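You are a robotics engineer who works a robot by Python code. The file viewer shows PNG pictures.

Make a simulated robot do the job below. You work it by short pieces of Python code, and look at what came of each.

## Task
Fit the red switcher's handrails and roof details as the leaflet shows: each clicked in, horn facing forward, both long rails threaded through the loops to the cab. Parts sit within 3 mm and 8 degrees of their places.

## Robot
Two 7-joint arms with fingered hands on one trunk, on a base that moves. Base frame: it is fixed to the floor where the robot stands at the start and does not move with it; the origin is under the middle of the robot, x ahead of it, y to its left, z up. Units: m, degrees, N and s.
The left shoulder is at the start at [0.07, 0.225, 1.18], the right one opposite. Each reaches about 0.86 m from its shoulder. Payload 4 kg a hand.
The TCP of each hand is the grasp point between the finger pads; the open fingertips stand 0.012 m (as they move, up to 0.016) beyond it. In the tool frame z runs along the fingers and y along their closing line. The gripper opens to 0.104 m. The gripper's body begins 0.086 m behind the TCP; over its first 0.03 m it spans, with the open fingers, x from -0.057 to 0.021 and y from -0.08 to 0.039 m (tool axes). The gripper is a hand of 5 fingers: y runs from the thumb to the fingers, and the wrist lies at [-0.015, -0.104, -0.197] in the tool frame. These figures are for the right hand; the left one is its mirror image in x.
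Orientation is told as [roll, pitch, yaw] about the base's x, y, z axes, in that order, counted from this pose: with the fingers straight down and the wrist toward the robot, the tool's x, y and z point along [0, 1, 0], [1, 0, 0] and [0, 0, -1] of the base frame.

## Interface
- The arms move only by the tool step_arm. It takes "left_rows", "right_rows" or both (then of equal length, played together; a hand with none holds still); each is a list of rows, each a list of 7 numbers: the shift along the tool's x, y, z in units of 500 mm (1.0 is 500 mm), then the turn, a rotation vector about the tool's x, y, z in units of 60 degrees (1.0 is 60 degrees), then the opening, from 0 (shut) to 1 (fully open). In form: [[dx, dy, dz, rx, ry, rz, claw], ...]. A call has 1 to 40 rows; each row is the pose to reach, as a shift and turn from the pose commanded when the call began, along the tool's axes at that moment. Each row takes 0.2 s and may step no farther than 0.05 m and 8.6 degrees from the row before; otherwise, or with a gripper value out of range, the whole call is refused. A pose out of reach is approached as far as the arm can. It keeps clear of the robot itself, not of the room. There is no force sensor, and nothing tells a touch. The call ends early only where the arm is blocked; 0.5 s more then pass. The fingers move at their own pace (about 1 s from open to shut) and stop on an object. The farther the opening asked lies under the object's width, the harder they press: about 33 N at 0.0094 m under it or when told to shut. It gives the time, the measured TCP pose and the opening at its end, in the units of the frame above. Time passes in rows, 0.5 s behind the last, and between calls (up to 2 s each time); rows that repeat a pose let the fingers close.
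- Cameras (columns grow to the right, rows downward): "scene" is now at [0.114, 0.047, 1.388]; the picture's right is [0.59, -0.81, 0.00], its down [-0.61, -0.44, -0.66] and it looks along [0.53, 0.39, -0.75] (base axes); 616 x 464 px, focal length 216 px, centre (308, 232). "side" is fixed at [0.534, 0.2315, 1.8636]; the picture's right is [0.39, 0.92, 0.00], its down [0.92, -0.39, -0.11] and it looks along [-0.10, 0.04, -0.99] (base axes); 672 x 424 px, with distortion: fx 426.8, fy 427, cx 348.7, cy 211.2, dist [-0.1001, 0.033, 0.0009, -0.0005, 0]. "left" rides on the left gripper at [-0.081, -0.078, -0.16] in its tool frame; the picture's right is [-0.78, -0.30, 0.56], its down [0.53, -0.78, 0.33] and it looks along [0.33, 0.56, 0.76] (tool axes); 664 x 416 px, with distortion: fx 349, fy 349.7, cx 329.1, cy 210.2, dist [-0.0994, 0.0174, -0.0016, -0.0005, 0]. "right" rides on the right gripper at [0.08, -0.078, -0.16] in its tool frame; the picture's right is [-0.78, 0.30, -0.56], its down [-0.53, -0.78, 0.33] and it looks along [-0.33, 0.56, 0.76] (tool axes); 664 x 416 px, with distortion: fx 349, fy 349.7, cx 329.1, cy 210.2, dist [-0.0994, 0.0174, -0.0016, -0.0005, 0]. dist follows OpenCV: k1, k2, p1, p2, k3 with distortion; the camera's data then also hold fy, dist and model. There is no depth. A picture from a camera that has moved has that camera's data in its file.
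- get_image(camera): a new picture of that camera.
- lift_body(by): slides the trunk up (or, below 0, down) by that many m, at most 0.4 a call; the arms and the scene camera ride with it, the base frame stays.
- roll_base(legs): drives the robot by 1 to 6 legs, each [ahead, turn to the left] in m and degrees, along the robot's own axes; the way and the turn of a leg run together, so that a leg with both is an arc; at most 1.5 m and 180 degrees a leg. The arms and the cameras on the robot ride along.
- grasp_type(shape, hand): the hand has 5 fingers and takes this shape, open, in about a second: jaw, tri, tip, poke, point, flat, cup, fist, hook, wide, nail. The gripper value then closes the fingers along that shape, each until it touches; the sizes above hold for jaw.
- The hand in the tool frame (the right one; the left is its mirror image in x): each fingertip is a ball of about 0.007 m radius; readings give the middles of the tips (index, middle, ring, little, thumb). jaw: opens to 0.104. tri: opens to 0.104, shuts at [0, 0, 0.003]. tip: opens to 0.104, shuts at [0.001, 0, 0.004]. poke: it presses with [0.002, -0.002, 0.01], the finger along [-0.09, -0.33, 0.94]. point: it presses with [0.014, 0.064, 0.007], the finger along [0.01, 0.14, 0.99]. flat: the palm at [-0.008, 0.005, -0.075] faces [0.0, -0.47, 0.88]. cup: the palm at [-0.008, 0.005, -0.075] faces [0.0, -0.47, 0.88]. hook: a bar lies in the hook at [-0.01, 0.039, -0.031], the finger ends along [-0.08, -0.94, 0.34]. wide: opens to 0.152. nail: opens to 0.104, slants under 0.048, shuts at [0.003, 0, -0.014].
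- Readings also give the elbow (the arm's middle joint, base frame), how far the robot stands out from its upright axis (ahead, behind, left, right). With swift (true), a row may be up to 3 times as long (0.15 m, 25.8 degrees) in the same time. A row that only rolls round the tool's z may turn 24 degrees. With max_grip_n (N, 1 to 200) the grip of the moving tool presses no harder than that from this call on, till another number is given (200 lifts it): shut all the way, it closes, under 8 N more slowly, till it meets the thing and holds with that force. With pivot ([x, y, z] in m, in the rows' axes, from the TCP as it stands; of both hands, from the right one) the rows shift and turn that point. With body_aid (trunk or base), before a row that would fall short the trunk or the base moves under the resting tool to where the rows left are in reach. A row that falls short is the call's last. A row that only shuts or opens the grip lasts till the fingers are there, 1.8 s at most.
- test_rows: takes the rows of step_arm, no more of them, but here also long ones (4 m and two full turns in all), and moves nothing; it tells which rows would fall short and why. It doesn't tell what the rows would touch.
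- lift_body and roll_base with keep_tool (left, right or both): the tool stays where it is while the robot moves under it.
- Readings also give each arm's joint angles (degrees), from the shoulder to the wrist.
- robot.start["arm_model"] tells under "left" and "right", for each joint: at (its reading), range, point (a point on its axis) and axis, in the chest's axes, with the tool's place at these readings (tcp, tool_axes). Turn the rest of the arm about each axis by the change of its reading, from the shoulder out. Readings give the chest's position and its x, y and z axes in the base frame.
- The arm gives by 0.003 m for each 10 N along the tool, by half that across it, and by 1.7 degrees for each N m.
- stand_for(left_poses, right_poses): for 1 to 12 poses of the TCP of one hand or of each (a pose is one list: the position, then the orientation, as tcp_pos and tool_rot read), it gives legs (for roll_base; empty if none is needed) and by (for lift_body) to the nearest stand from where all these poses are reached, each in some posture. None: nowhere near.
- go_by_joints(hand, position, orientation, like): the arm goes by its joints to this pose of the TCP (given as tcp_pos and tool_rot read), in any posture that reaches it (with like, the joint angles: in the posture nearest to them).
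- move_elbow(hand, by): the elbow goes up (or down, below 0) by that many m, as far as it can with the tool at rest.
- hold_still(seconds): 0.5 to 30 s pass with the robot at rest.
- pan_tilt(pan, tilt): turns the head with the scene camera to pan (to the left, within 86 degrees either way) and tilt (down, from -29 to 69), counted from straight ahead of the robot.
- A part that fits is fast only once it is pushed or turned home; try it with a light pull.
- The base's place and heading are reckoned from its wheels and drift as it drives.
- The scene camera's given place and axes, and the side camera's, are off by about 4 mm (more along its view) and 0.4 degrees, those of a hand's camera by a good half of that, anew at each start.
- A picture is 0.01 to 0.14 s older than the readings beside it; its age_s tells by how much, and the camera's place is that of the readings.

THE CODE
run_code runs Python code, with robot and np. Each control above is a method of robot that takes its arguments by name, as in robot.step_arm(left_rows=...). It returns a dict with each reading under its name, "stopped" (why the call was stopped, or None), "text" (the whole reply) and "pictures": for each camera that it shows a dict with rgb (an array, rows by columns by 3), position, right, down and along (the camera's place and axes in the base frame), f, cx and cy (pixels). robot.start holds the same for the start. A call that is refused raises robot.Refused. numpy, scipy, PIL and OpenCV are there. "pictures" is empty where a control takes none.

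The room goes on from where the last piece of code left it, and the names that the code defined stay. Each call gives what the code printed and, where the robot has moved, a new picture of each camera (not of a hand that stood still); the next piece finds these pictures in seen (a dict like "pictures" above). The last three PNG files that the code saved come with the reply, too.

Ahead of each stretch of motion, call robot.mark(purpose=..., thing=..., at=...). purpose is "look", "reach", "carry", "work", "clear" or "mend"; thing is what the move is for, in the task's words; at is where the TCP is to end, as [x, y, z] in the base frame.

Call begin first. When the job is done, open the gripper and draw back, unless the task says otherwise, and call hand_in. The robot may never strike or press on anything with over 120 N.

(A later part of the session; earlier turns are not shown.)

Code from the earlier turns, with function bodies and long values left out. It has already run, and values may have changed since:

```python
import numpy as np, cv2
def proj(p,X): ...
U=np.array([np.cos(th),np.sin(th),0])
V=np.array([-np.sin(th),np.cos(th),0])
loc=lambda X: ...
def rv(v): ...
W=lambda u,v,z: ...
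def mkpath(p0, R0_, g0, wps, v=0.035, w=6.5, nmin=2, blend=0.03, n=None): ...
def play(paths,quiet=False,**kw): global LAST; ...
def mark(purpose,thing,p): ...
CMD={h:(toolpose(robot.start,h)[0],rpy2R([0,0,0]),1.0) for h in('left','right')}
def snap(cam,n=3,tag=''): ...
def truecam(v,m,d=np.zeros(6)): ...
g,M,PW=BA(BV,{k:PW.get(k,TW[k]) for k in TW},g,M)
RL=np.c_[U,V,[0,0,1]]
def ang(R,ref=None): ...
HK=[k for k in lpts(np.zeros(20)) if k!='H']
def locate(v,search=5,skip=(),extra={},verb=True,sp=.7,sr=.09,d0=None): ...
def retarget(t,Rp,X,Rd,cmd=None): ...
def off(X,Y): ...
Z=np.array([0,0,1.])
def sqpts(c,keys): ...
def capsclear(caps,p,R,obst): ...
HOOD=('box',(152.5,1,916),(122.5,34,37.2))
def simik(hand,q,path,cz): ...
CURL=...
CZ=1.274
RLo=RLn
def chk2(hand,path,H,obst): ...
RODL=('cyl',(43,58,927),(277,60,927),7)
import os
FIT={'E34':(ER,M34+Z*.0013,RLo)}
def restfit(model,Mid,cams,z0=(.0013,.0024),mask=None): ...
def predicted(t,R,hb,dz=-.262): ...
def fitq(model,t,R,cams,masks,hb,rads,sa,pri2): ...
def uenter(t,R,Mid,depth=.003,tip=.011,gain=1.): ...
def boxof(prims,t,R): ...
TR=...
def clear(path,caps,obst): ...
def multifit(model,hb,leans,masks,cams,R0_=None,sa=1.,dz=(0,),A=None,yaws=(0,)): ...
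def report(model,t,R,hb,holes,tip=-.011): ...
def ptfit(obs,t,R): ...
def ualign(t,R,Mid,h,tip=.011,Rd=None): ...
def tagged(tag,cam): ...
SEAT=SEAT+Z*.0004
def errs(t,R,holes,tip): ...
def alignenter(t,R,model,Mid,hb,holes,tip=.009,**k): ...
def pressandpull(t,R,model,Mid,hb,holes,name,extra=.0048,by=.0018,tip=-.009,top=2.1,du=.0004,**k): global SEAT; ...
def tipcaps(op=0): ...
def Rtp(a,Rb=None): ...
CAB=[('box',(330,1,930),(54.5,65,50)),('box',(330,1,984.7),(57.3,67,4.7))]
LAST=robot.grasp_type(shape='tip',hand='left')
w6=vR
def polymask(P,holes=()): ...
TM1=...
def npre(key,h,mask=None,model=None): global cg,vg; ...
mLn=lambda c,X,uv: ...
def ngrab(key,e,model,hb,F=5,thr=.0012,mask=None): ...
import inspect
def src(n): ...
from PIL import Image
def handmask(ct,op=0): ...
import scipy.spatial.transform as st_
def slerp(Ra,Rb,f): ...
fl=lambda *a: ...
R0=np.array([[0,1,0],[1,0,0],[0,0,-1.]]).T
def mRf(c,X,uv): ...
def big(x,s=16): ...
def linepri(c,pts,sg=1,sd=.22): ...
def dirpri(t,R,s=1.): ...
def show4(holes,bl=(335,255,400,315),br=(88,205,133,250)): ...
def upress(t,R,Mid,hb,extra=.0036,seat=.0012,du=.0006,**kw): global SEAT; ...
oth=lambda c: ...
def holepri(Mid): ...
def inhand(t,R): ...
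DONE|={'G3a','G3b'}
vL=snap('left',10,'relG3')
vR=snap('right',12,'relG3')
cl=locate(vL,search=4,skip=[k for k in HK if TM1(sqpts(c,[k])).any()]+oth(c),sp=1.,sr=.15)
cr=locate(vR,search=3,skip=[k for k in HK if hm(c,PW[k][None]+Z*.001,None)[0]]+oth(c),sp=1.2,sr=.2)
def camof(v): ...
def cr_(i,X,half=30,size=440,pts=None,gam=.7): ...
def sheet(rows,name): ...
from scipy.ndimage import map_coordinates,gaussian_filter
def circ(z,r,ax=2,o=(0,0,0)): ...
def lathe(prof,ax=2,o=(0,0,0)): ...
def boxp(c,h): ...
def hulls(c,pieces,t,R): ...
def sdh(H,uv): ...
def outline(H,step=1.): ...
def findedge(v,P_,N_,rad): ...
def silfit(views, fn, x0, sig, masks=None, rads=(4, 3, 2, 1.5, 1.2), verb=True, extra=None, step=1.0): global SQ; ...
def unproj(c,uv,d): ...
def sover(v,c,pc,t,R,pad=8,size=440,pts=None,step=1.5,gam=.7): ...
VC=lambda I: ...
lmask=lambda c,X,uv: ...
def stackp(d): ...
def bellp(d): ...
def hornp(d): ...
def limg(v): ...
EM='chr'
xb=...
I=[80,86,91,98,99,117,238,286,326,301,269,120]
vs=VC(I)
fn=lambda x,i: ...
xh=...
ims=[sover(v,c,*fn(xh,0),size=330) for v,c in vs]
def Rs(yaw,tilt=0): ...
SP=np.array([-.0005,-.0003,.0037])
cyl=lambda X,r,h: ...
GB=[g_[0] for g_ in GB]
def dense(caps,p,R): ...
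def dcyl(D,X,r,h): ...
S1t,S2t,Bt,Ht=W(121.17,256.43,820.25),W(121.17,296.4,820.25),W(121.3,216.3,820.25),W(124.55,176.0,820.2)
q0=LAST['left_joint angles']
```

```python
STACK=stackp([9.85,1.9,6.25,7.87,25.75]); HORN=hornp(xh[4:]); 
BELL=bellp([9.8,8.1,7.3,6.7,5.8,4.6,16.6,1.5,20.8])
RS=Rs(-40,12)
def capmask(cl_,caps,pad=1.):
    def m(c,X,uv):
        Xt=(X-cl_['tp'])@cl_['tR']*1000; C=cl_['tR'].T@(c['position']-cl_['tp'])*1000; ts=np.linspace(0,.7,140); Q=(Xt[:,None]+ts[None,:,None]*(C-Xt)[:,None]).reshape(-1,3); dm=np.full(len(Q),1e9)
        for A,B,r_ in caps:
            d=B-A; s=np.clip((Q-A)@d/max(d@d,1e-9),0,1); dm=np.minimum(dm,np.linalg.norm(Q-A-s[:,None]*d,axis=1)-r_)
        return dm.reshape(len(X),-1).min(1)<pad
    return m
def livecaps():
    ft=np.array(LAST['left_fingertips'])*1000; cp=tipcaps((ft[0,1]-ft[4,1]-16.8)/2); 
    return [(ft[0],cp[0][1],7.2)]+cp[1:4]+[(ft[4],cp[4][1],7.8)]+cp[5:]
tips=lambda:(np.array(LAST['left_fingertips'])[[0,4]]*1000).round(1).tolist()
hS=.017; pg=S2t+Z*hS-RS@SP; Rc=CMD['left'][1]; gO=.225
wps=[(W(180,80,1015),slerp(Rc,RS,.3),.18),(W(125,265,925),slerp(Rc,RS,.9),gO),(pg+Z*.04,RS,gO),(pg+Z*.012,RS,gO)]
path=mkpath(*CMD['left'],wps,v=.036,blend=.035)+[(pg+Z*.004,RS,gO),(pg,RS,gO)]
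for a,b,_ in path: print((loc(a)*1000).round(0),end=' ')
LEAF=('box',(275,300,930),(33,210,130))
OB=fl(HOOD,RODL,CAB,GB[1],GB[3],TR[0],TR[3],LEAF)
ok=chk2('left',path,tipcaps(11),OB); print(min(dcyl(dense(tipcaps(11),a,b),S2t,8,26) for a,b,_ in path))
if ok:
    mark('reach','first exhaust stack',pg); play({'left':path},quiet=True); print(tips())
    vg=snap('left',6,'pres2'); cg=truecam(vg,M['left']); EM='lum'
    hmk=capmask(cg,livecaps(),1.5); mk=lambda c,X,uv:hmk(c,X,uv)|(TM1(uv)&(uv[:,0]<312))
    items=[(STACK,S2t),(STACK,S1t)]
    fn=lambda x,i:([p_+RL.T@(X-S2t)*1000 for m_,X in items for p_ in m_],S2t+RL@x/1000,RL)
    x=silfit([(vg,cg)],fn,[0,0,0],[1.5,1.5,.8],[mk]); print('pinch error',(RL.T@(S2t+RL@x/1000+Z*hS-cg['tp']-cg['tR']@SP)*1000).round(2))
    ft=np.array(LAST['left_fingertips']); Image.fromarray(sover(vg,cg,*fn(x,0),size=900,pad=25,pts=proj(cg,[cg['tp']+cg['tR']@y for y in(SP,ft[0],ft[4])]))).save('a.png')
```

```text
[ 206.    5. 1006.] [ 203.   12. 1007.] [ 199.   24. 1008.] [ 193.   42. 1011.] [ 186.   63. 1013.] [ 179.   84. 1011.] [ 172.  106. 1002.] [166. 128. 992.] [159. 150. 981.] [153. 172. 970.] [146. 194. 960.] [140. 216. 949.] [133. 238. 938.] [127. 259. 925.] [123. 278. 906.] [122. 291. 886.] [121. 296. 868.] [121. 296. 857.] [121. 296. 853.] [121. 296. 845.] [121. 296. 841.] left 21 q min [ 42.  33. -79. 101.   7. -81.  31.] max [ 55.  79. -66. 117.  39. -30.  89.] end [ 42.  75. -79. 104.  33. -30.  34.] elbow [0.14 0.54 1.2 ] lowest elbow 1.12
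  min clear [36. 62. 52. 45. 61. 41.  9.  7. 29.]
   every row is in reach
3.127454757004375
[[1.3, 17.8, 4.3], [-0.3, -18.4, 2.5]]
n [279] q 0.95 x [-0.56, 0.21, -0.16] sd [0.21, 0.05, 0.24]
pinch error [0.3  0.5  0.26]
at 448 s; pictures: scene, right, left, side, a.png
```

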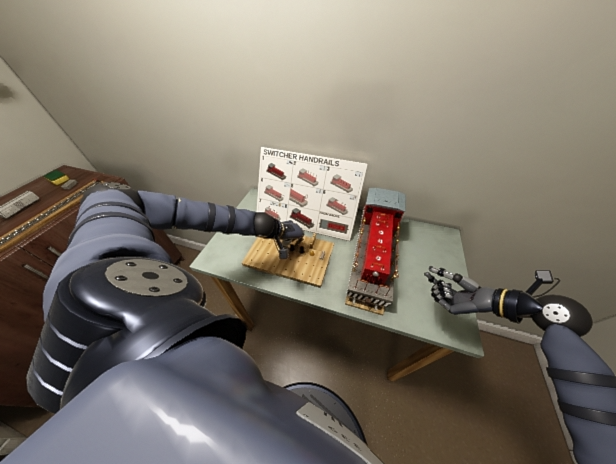

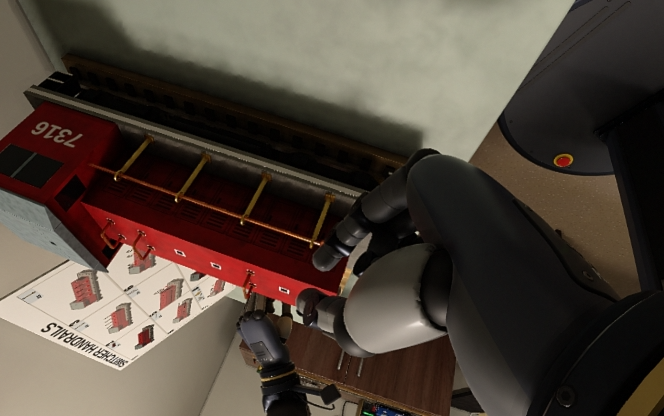

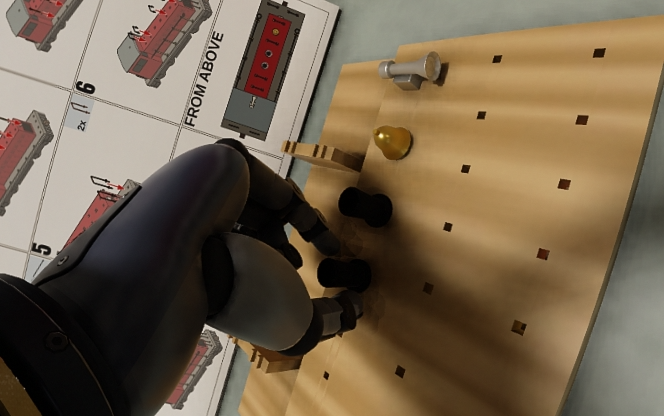

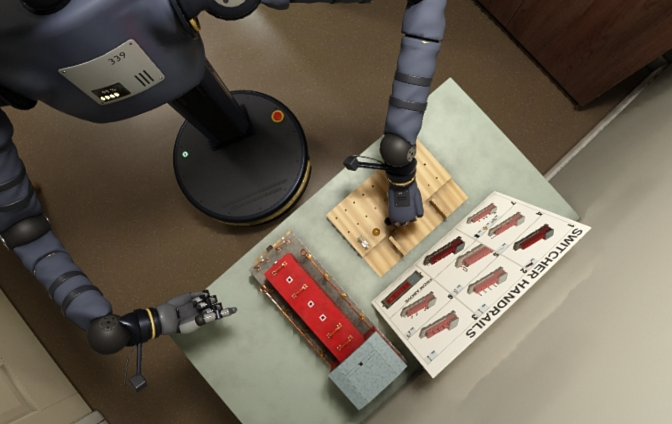

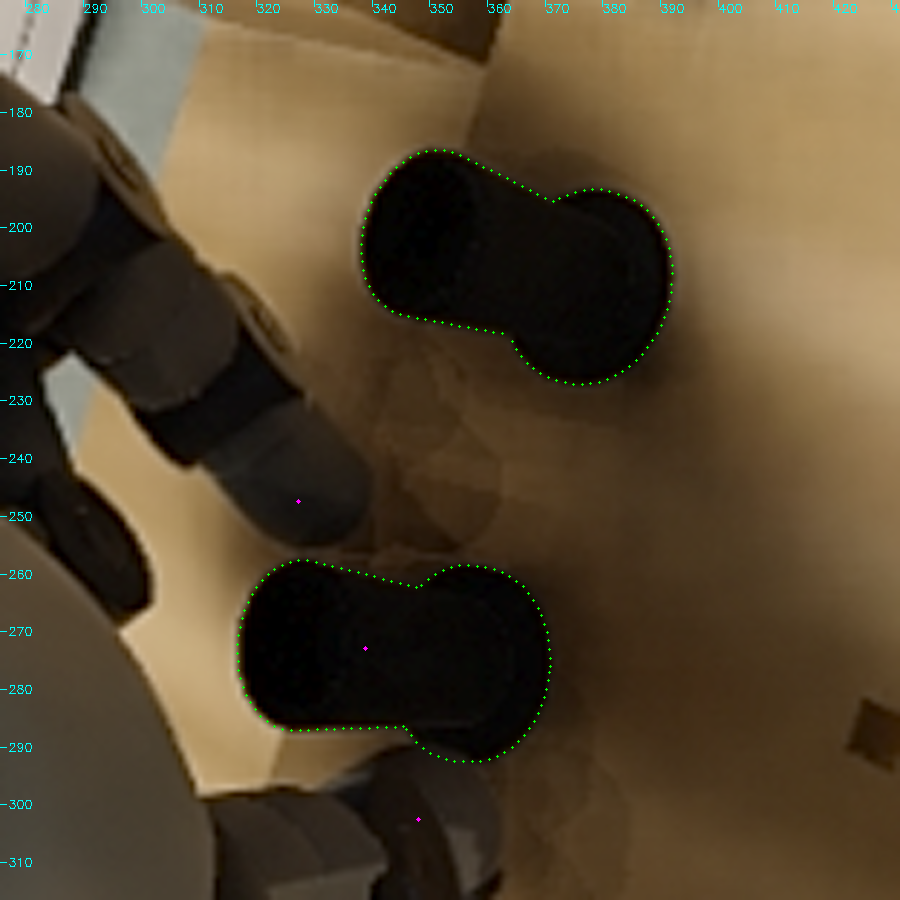

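```python
def posefit(views,masks,pc,t0,R0_,sig=(1.5,1.5,1.5,4,4,.01),hb=0.,rads=(4,3,2,1.5,1.2),extra=None,verb=True):
    # shift of the point at height hb (loco axes, mm) and turn about it
    P0=t0+R0_@[0,0,hb]
    def tr(x): R_=RL@rv(x[3:])@RL.T@R0_; return P0+RL@x[:3]/1000-R_@[0,0,hb],R_
    x=silfit(views,lambda x,i:(pc,*tr(x)),np.zeros(6),sig,masks,rads=rads,verb=verb,extra=(lambda x:extra(*tr(x))) if extra else None); return tr(x)
def lmk(c,pad=1.2):
    h=capmask(c,livecaps(),pad); return lambda c_,X,uv:h(c_,X,uv)|(TM1(uv)&(uv[:,0]<312)&(c_ is c))
def intool(c,X): return (c['tR'].T@(X-c['tp'])*1000).round(1)
p,Rc,_=CMD['left']
play({'left':[(p,Rc,0.),(p,Rc,0.)]},max_grip_n=5,quiet=True); print(tips())
v1=snap('left',5,'shuts2'); c1=truecam(v1,M['left']); t0=S2t+RL@x/1000
t,R=posefit([(v1,c1)],[lmk(c1)],STACK,t0,RL,sig=(1,1,.3,3,3,.01)); print(off(t,t0),ang(R,RL).round(1),intool(c1,t+R@[0,0,hS]))
ims=[sover(v1,c1,STACK,t,R,size=600,pad=20)]
if np.abs(ang(R,RL)).max()<5:
    mark('carry','first exhaust stack',PW['S2']+Z*.021)
    play({'left':[(p+Z*z_,Rc,0.) for z_ in(.0015,.005,.012,.022)]},quiet=True); print(tips())
    v2=snap('left',5,'lifts2'); c2=truecam(v2,M['left']); P1=c1['tR'].T@(t+R@[0,0,hS]-c1['tp'])
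    t2,R2=posefit([(v2,c2)],[lmk(c2)],STACK,c2['tp']+c2['tR']@P1-R@[0,0,hS],R,sig=(.7,.7,.7,5,5,.01),hb=hS); print(ang(R2,RL).round(1),intool(c2,t2+R2@[0,0,hS]))
    ims.append(sover(v2,c2,STACK,t2,R2,size=600,pad=20))
Image.fromarray(np.hstack(ims)).save('a.png')
```

```text
[[-0.7, 12.2, 3.6], [-0.1, -13.5, 2.7]]
n [90] q 0.95 x [0.23, 0.07, 0.06, 1.64, 2.15, -0.0] sd [0.26, 0.15, 0.29, 0.56, 0.97, 0.01]
[0.23 0.07 0.06] [ 1.6  2.1 -0. ] [0.4 0.9 3.6]
[[-0.7, 12.2, 3.6], [-0.1, -13.5, 2.7]]
n [90] q 0.96 x [-0.13, -0.05, -0.06, -0.05, -0.68, 0.0] sd [0.45, 0.17, 0.47, 0.59, 0.95, 0.01]
[1.6 1.5 0. ] [0.3 0.8 3.7]
at 451 s; pictures: scene, right, left, side, a.png
```

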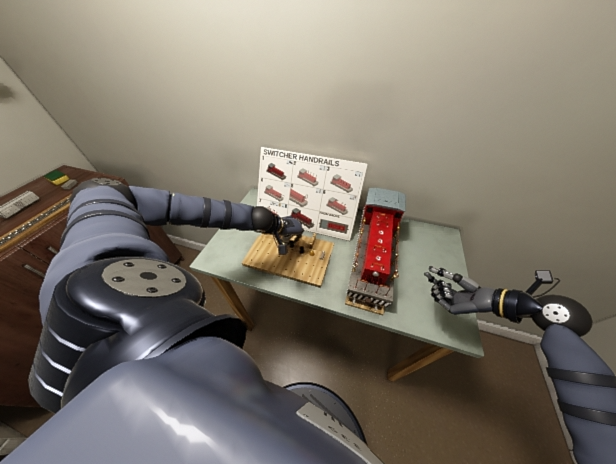

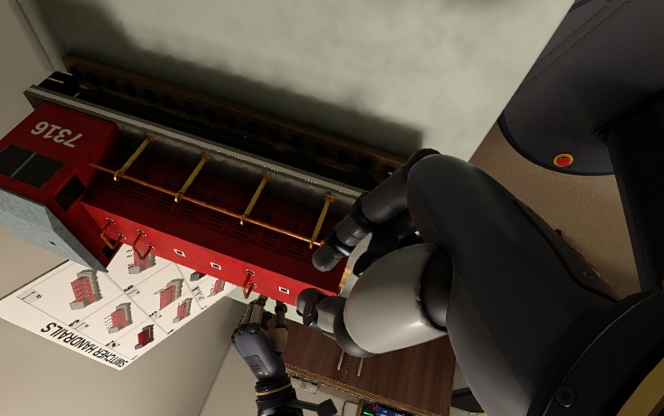

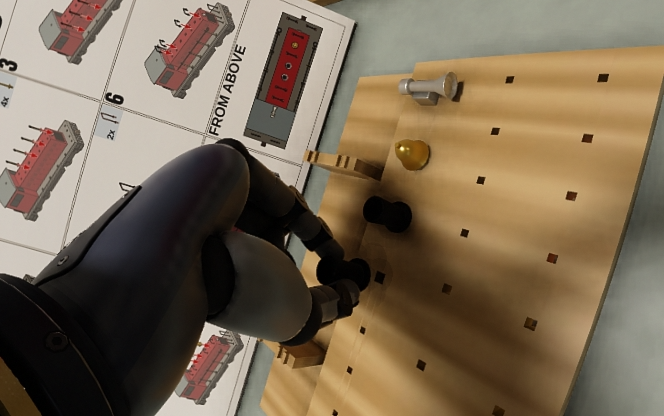

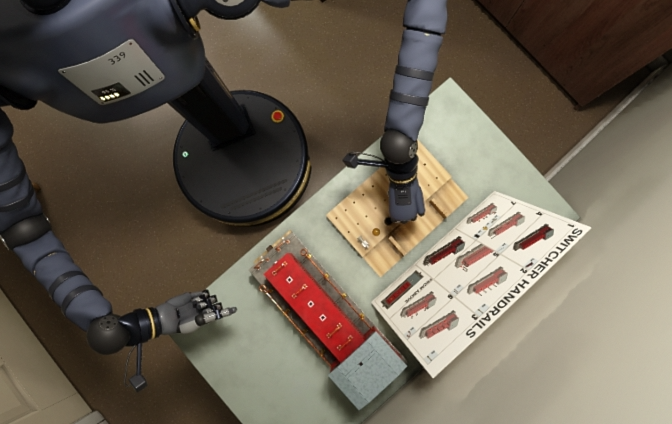

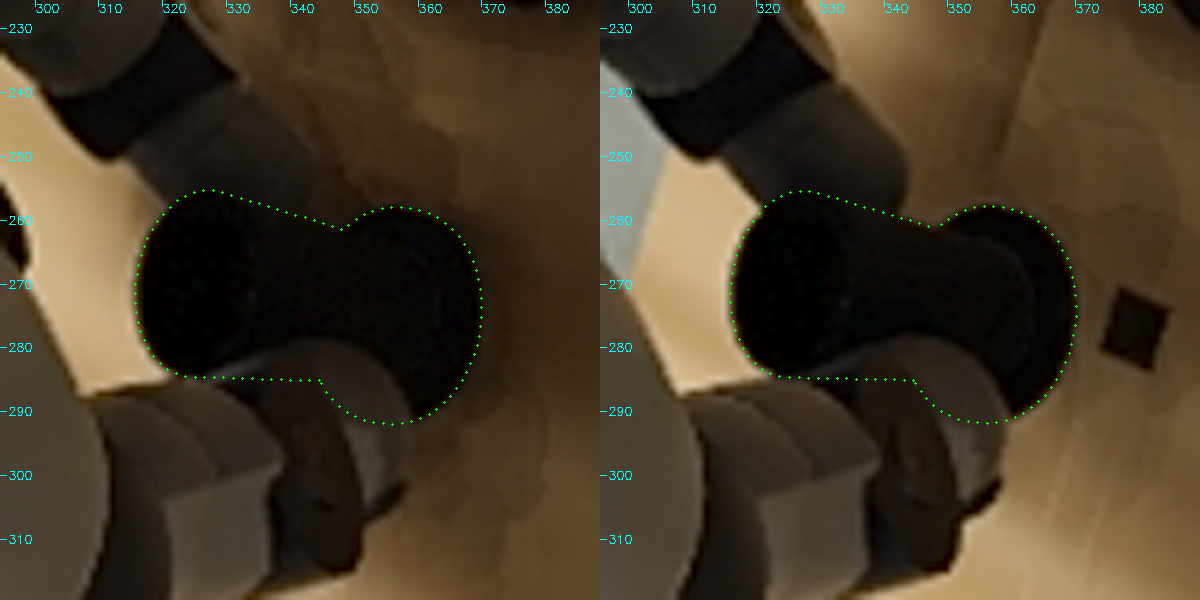

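```python
def tocmd(c,t,R): p,Rc,_=CMD['left']; return p+Rc@(c['tR'].T@(t-c['tp'])),Rc@c['tR'].T@R
def upright(R): 
    a=np.cross(R[:,2],Z); return st_.Rotation.from_rotvec(a).as_matrix()@R
def shadowskip(c,pc,t,R,pad=2.):
    H=hulls(c,pc,t,R); return [k for k in HK if np.isfinite(sqpts(c,[k])).all() and (sdh(H,sqpts(c,[k])).min(0)<pad).any()]
PLACED={}
def look2(pc,t,R,hb,hole,tag,sig=(2,2,2,4,4,.01),rads=(4,3,2,1.5,1.2),em='lum',n=6,extra=None,L=9.,show=True,loc_extra=None):
    global vL,vR,cl,cr,EM
    EM=em
    vL=snap('left',n,tag); vR=snap('right',n+2,tag)
    sk=lambda c:[k for k in HK if k in DONE]+oth(c)+shadowskip(c,pc,t,R)+[k for m_,a,b in PLACED.values() for k in shadowskip(c,m_,a,b)]
    c=truecam(vL,M['left']); m=lmk(c,2); cl=locate(vL,search=4,skip=sk(c)+[k for k in HK if m(c,PW[k][None],proj(c,[PW[k]]))[0] or TM1(sqpts(c,[k])).any()],sp=1.,sr=.15,extra=loc_extra(vL,c) if loc_extra else {})
    c=truecam(vR,M['right'],w6['d']); m=capmask(cl,livecaps()+[(np.array([10,0,-70.]),np.array([15,-104,-197.]),45)],3); cr=locate(vR,search=3,skip=sk(c)+[k for k in HK if m(c,PW[k][None],None)[0]],sp=1.2,sr=.2,extra=loc_extra(vR,c) if loc_extra else {})
    m=lmk(cl); t,R=posefit([(vL,cl),(vR,cr)],[m,m],pc,t,R,sig=sig,hb=hb,rads=rads,extra=extra)
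    print('  tilt',ang(R,RLo).round(1),'pinch in tool',intool(cl,t+R@[0,0,hb]),'base',off(t,PW[hole]),'peg tip',off(t+R@[0,0,-L/1000],PW[hole]),tips())
    if show: Image.fromarray(np.hstack([sover(v,c,pc,t,R,size=660,pad=16,pts=hsq(c,hole)) for v,c in((vL,cl),(vR,cr))])).save('a.png')
    return t,R
def hsq(c,k,h=3.1): return proj(c,[PW[k]+RLo@[a*h/1000,b*h/1000,0] for a in(-1,1) for b in(-1,1)])
tcm,Rcm=tocmd(c2,t2,R2); Xh=PW['S2']+Z*.019; Rd=RLo@RL.T@upright(Rcm); print(ang(Rd,RLo))
tg=retarget(tcm,Rcm,Xh+V*.001+U*.0005,Rd); Rc=CMD['left'][1]
wps=[(W(125,270,925),slerp(Rc,tg[1],.3),0.),(W(160,100,1012),slerp(Rc,tg[1],.8),0.),(tg[0]+Z*.016+V*.015,tg[1],0.),(tg[0]+Z*.007,tg[1],0.)]
path=mkpath(*CMD['left'],wps,v=.032,blend=.03)+[(tg[0]+Z*.0025,tg[1],0.),tg]
for a,b,_ in path: print((loc(a)*1000).round(0),end=' ')
if chk2('left',path,tipcaps(5),fl(HOOD,RODL,CAB,GB,TR[0],TR[3],LEAF)):
    play({'left':path},quiet=True)
    t,R=look2(STACK,Xh,Rd,hS,'S2','hovS2')
```

```text
[ 0.00029256  0.00029256 -0.05521376]
[122. 294. 867.] [122. 290. 877.] [123. 282. 896.] [126. 268. 920.] [130. 245. 938.] [135. 220. 951.] [141. 194. 964.] [146. 169. 977.] [151. 143. 990.] [ 156.  117. 1003.] [ 163.   90. 1010.] [ 169.   62. 1010.] [ 176.   35. 1009.] [ 180.   15. 1007.] [ 181.    4. 1002.] [ 181.    1. 1000.] [181.   1. 995.] [181.   1. 993.] left 18 q min [ 45.  35. -78.  95.  37. -71.  29.] max [ 68.  79. -71. 115.  45. -33.  37.] end [ 67.  35. -73.  95.  40. -70.  37.] elbow [0.33 0.4  1.17] lowest elbow 1.17
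  min clear [ 28.  65.  75.  68. 104.  56.  27.  56.  35.  11.  33.]
   every row is in reach
left marks ['B', 'S1'] rms 0.00 d [-0.2  -0.51 -0.24 -0.01 -0.    0.01] true-cmd [ 0.21 -1.14  0.06] [-0.1  -0.09  0.13]
right marks ['B', 'S1', 'S2'] rms 0.05 d [ 0.33 -0.35 -0.68 -0.   -0.16  0.  ] true-cmd [-0.14 -1.39 -0.46] [-0.13  0.02  0.28]
n [89, 71] q 0.86 x [0.74, -0.09, 0.24, -0.01, 0.73, -0.0] sd [0.18, 0.11, 0.14, 0.52, 0.77, 0.01]
  tilt [-0.   0.7 -0.1] pinch in tool [0.3 0.8 3.5] base [ 0.52 -0.09 19.24] peg tip [ 0.4  -0.09 10.24] [[-0.7, 12.2, 3.6], [-0.1, -13.5, 2.7]]
at 455 s; pictures: scene, left, side, a.png
```

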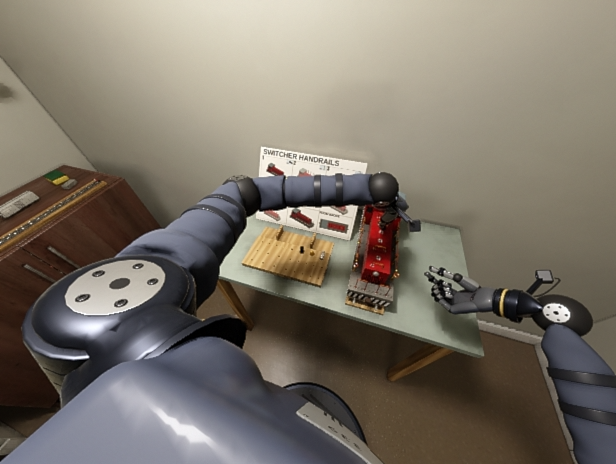

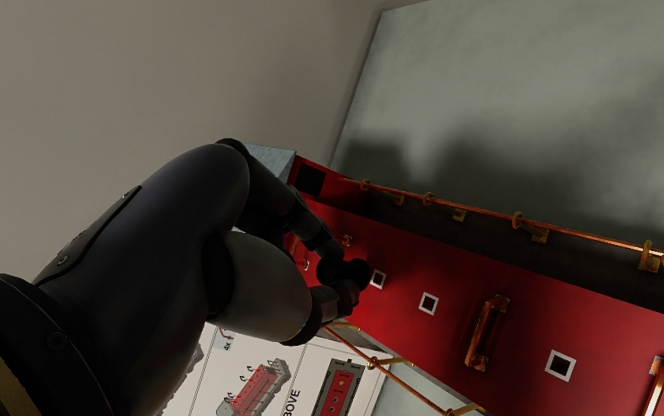

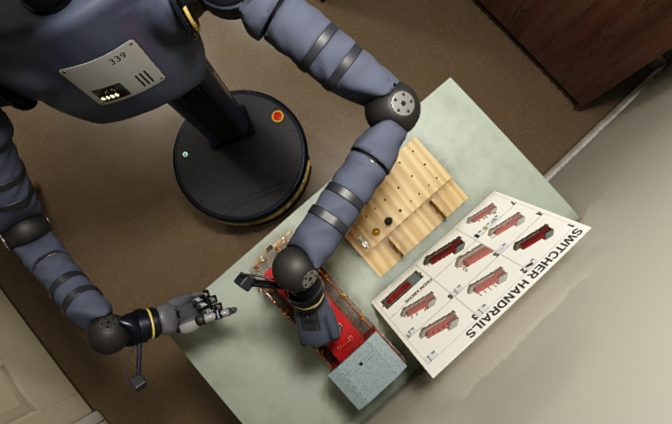

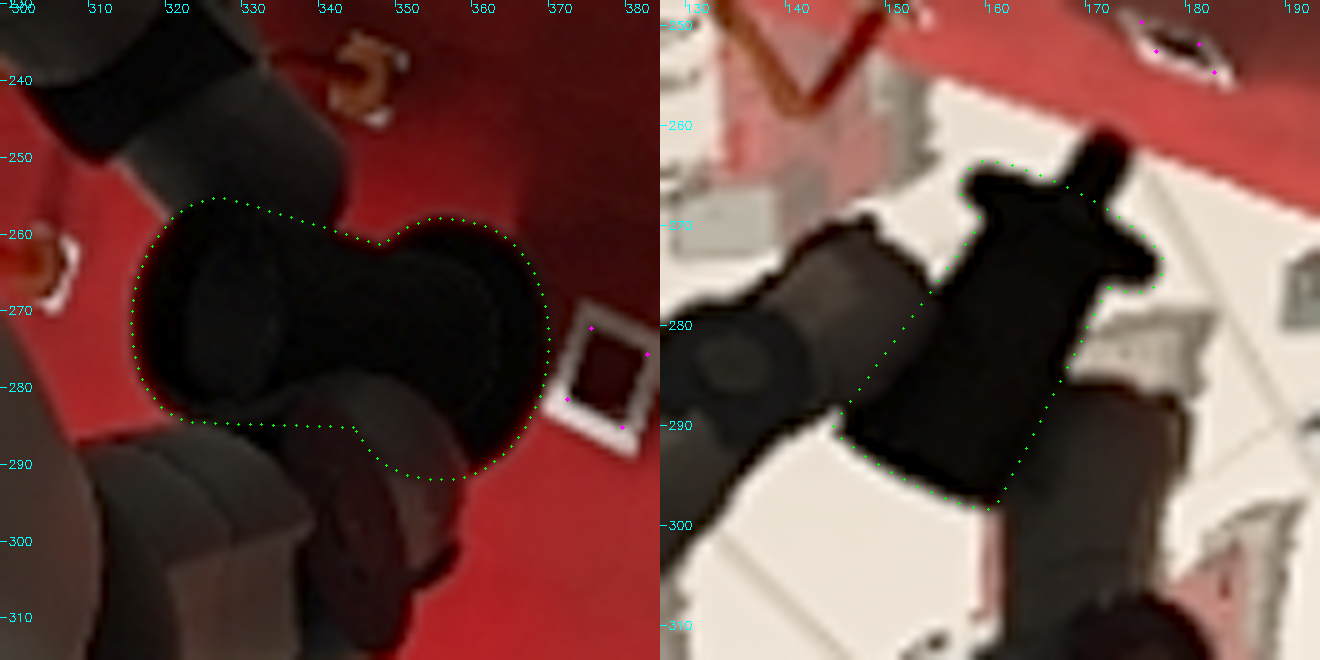

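```python
m=lmk(cl)
def pegp(L,r): return lathe([(-L,r*.55),(-L+1.3,r),(1,r)])
def stackp2(d): return lathe([(d[0],9.9),(1.9,9.9)])+lathe([(1.9,6.25),(25.75,7.87)])+pegp(d[1],d[2])
P0=t+R@[0,0,hS]
def tr(x): R_=RL@rv([x[3],x[4],0])@RL.T@R; return P0+RL@x[:3]/1000-R_@[0,0,hS],R_
xx=silfit([(vL,cl),(vR,cr)],lambda x,i:(stackp2(x[5:]),*tr(x)),[0,0,0,0,0,.3,9,2.5],[1,1,1,2,2,1,2,1],[m,m],rads=(2,1.5,1.2,1.2),step=.7)
STACK2=stackp2(xx[5:]); LS=xx[6]; t,R=tr(xx); print(ang(R,RLo).round(1),off(t+R@[0,0,-LS/1000],PW['S2']))
Image.fromarray(np.hstack([sover(v,c,STACK2,t,R,size=660,pad=10,pts=hsq(c,'S2')) for v,c in((vL,cl),(vR,cr))])).save('b.png')
def goto(t,R,L,hole,h,straight=True,gain=1.,rows=(.5,1.)):
    # bring the peg's tip to h over the hole
    p,Rc,_=CMD['left']; Rd=upright(R) if straight else R; X=PW[hole]+Z*(L/1000+h); tip=t+R@[0,0,-L/1000]; e=PW[hole]-tip
    if not straight: X=t+e*[gain,gain,1]+Z*h
    tg=retarget(t,R,X,Rd); dz=(p-tg[0])[2]
    play({'left':[(tg[0]+Z*dz*(1-f),tg[1],0.) for f in rows]},quiet=True); return X,Rd
X,Rd=goto(t,R,LS,'S2',.002)
t,R=look2(STACK2,X,Rd,hS,'S2','alS2',L=LS,rads=(2,1.5,1.2))
```

```text
n [128, 123] q 0.90 x [-0.0, 0.01, -0.09, -0.04, 0.05, 0.41, 8.69, 2.49] sd [0.15, 0.09, 0.12, 0.43, 0.54, 0.15, 0.38, 0.19]
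[-0.1  0.8 -0.1] [ 0.38 -0.1  10.46]
left marks ['B', 'S1'] rms 0.00 d [ 0.02 -0.65 -0.33 -0.   -0.01  0.03] true-cmd [-0.49 -0.86 -0.34] [-0.04  0.22  0.09]
right marks ['B', 'S1'] rms 0.03 d [ 0.3  -0.07 -0.67 -0.01 -0.09  0.02] true-cmd [ 0.01 -1.15 -0.55] [-0.12  0.08  0.29]
n [91, 81] q 0.89 x [-1.13, 0.45, -0.48, -0.31, 1.26, -0.0] sd [0.19, 0.12, 0.14, 0.58, 0.72, 0.01]
  tilt [-0.3  1.3 -0.1] pinch in tool [0.2 0.4 3.6] base [-1.5   0.36 10.21] peg tip [-1.69  0.31  1.53] [[-0.7, 12.2, 3.6], [0.9, -12.3, 3.4]]
at 456 s; pictures: scene, left, side, b.png, a.png
```

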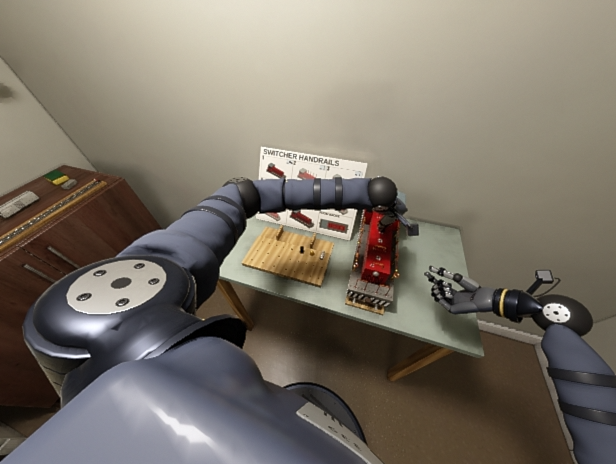

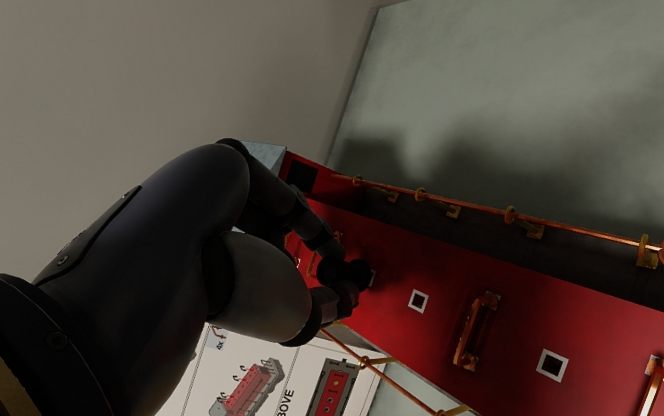

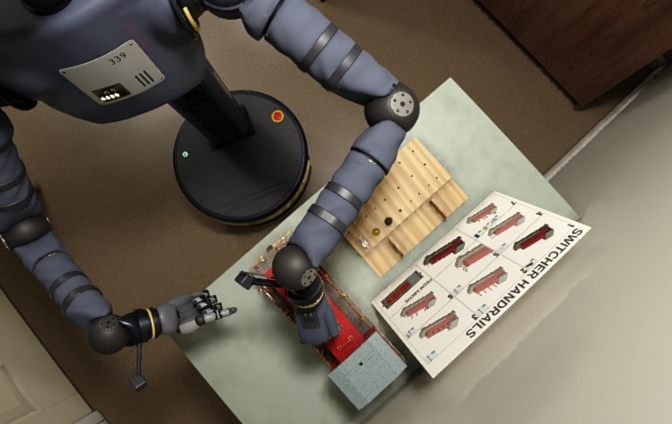

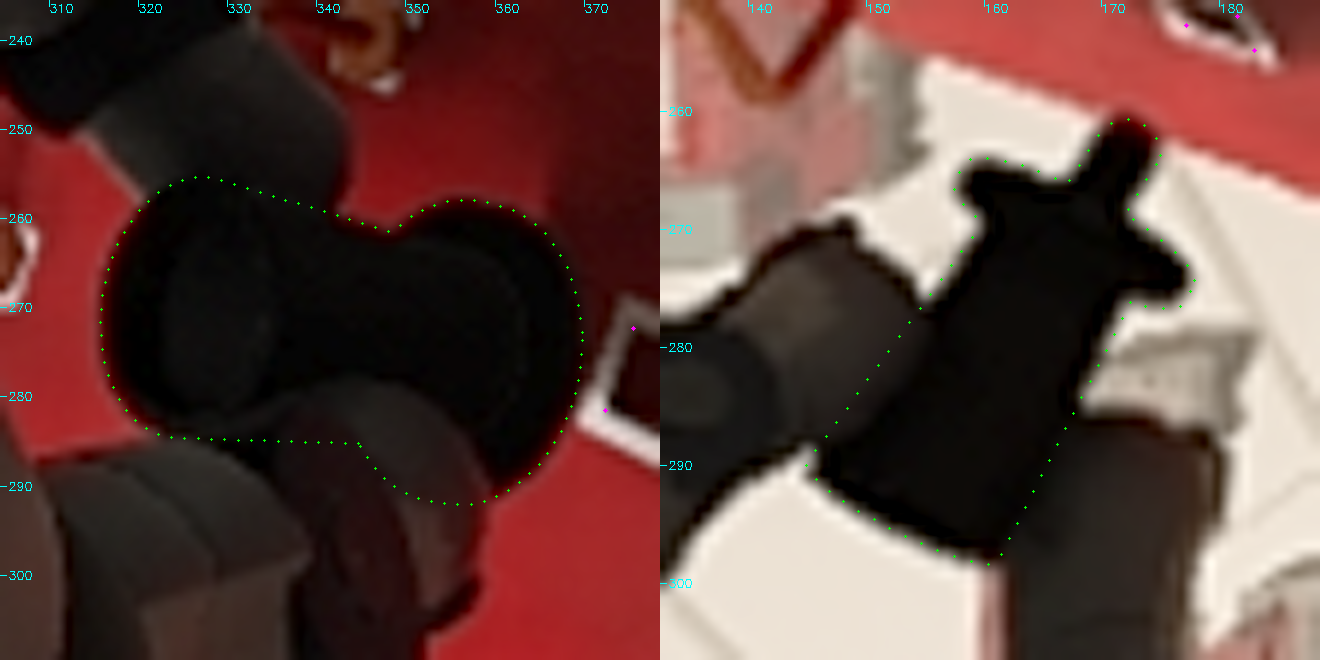

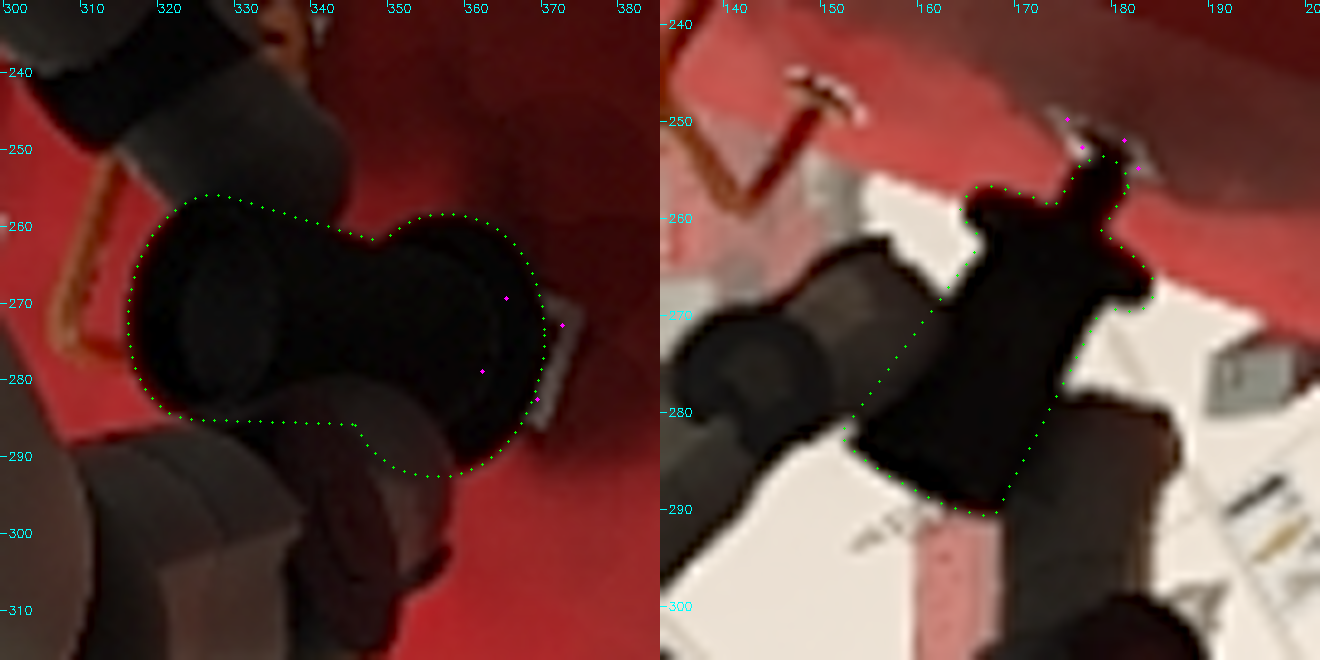

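```python
X,Rd=goto(t,R,LS,'S2',.0017,straight=False,gain=1.,rows=(1.,))
t,R=look2(STACK2,X,Rd,hS,'S2','al2S2',L=LS,rads=(2,1.5,1.2))
e=off(t+R@[0,0,-LS/1000],PW['S2'])
if np.abs(e[:2]).max()<.6:
    os.replace('a.png','b.png'); X,Rd=goto(t,R,LS,'S2',-.0035,straight=False,gain=.7 if np.abs(e[:2]).max()>.3 else 0,rows=(.15,.55,1.))
    t,R=look2(STACK2,X,Rd,hS,'S2','inS2',L=LS,rads=(2,1.5,1.2))
```

```text
left marks ['B', 'S1'] rms 0.01 d [ 0.8   0.54  0.88  0.    0.   -0.01] true-cmd [-0.68 -1.09 -0.13] [0.03 0.35 0.15]
right marks ['B', 'S1'] rms 0.03 d [ 0.29 -0.09 -0.64 -0.02 -0.08  0.01] true-cmd [-0.03 -1.26 -0.52] [-0.12  0.1   0.28]
n [88, 82] q 0.92 x [-0.36, -0.27, 0.42, 0.36, -0.48, -0.0] sd [0.19, 0.13, 0.13, 0.57, 0.69, 0.01]
  tilt [ 0.1  0.8 -0.1] pinch in tool [0.1 0.3 3.4] base [-0.03 -0.11 10.81] peg tip [-0.15 -0.11  2.12] [[-0.7, 12.2, 3.6], [0.9, -12.3, 3.4]]
left marks ['B', 'S1'] rms 0.01 d [ 0.49  0.16  0.32  0.   -0.    0.02] true-cmd [-0.22 -0.46 -0.59] [0.01 0.32 0.17]
right marks ['B', 'S1'] rms 0.04 d [ 0.13 -0.1  -0.72 -0.01 -0.1   0.03] true-cmd [-0.11 -1.06 -0.52] [-0.13  0.07  0.25]
n [90, 81] q 0.90 x [0.08, 0.37, -0.63, -0.95, -0.48, 0.0] sd [0.2, 0.13, 0.15, 0.64, 0.8, 0.01]
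  tilt [-0.9  0.3 -0.1] pinch in tool [-0.4  0.1  3.4] base [ 0.19 -0.03  4.56] peg tip [ 0.14 -0.16 -4.13] [[-0.7, 12.2, 3.6], [0.3, -12.7, 3.0]]
at 457 s; pictures: scene, left, side, b.png, a.png
```

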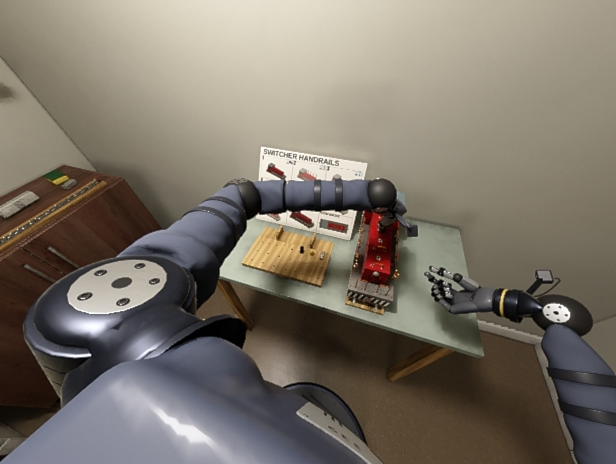

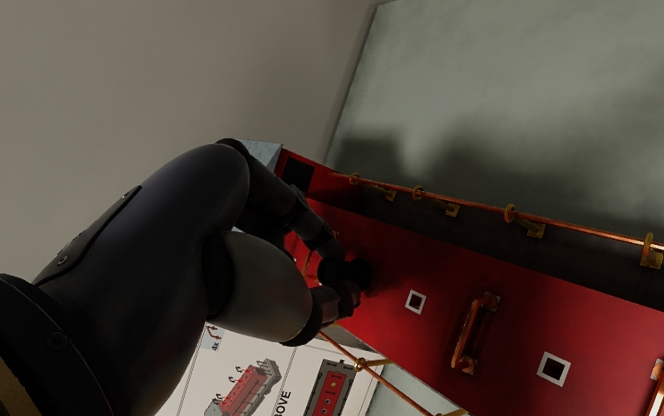

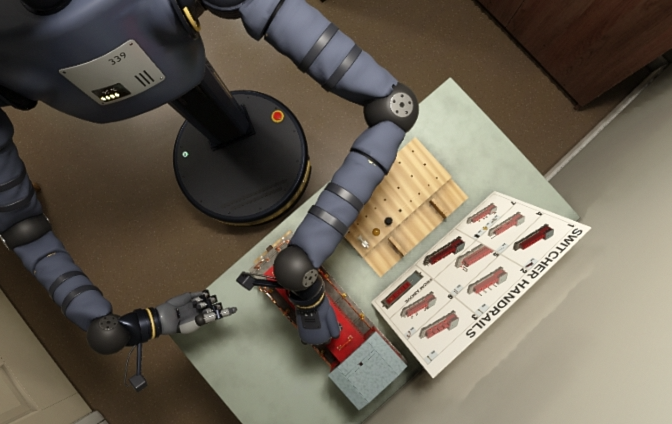

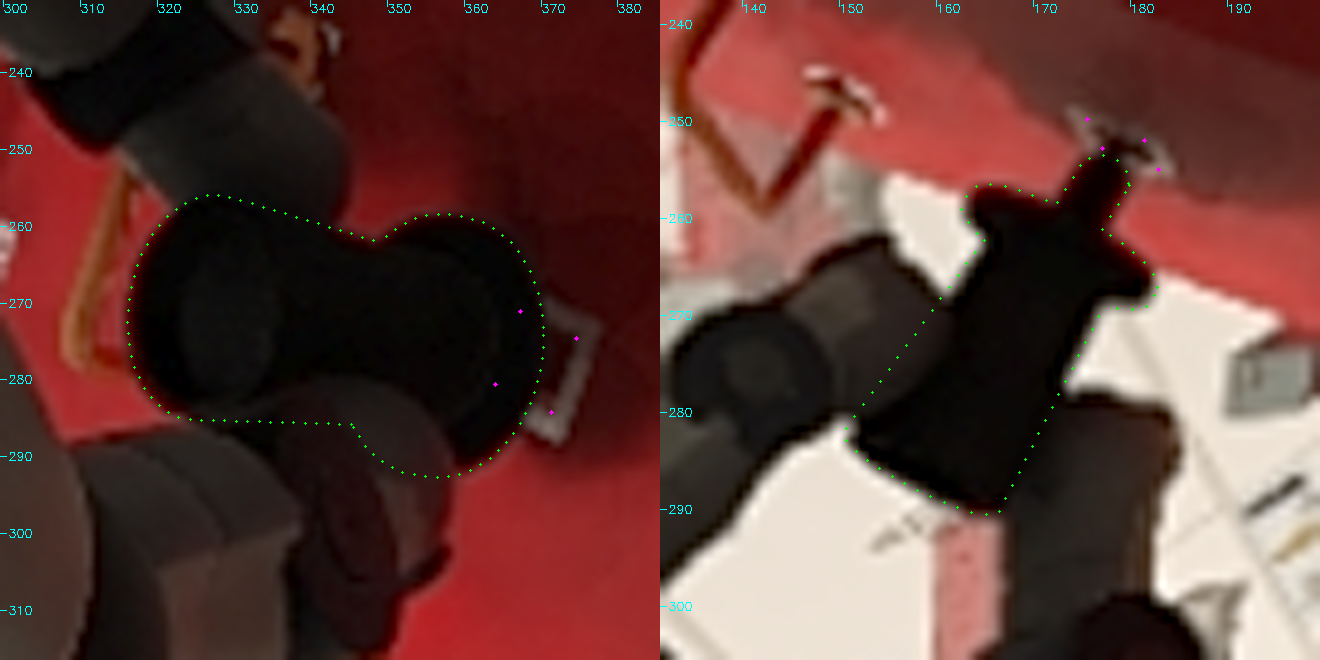

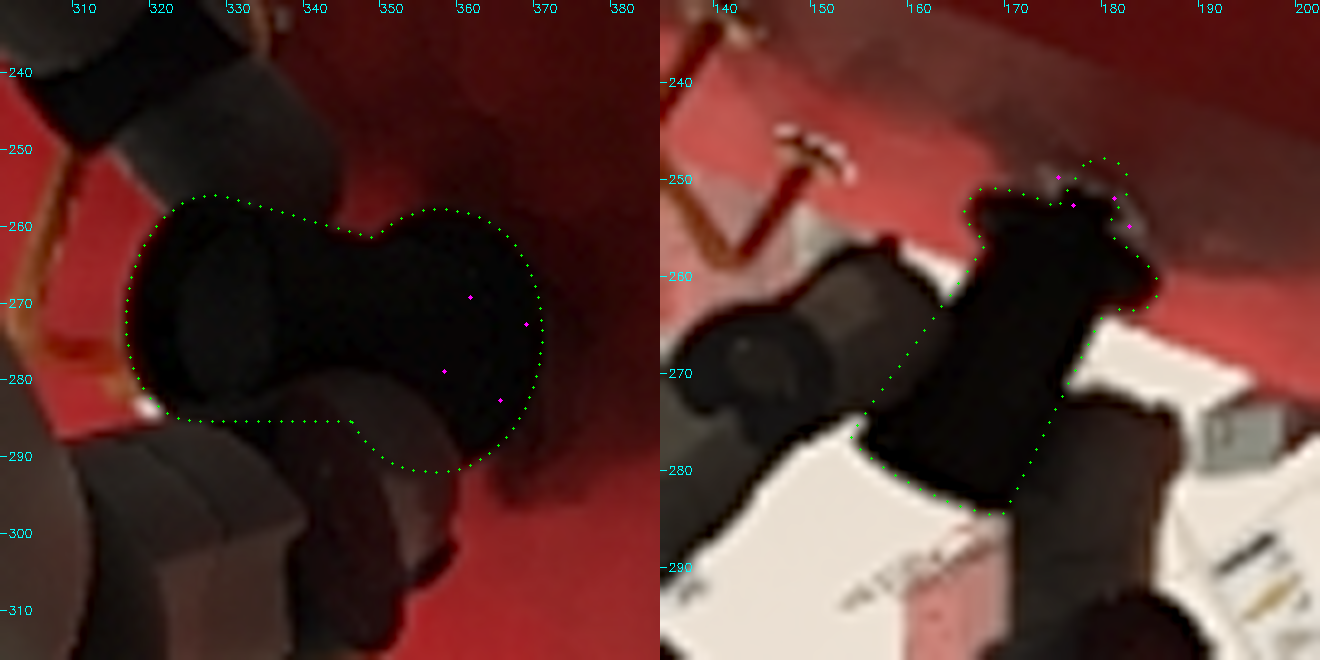

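```python
def press1(t,R,hole,hb,name,extra=.0042,F=7,seat=0.):
    global SEAT
    p,Rc,_=CMD['left']; dz=(PW[hole]+Z*seat-t)[2]; e=(PW[hole]-(t+R@[0,0,hb]))*[.6,.6,0]; SEAT=p+Z*dz+e
    mark('work',name+': press it home',SEAT)
    play({'left':[(p+Z*dz*.5+e*.8,Rc,0.)]+[(SEAT-Z*extra*f,Rc,0.) for f in(0,.45,.85,1)]},quiet=True,max_grip_n=F)
press1(t,R,'S2',hS,'first exhaust stack')
t,R=look2(STACK,PW['S2']+Z*.0004,RLo,hS,'S2','prS2',rads=(3,2,1.5,1.2))
```

```text
left marks ['B', 'S1'] rms 0.01 d [ 0.51 -0.04  0.62 -0.   -0.    0.02] true-cmd [-0.63 -0.91  2.65] [-0.13  0.14  0.16]
right marks ['B', 'S1'] rms 0.05 d [-0.01  0.05 -1.19 -0.03 -0.13  0.07] true-cmd [-0.65 -0.53 -0.33] [-0.16 -0.01  0.25]
n [92, 69] q 0.95 x [0.14, -0.02, -0.36, 0.21, 0.51, 0.0] sd [0.2, 0.13, 0.15, 0.65, 0.86, 0.01]
  tilt [0.2 0.5 0. ] pinch in tool [0.4 0.3 2.6] base [-0.01  0.04  0.04] peg tip [-0.09  0.08 -8.96] [[-0.7, 12.2, 3.6], [0.3, -12.7, 3.0]]
at 459 s; pictures: scene, right, left, side, a.png
```

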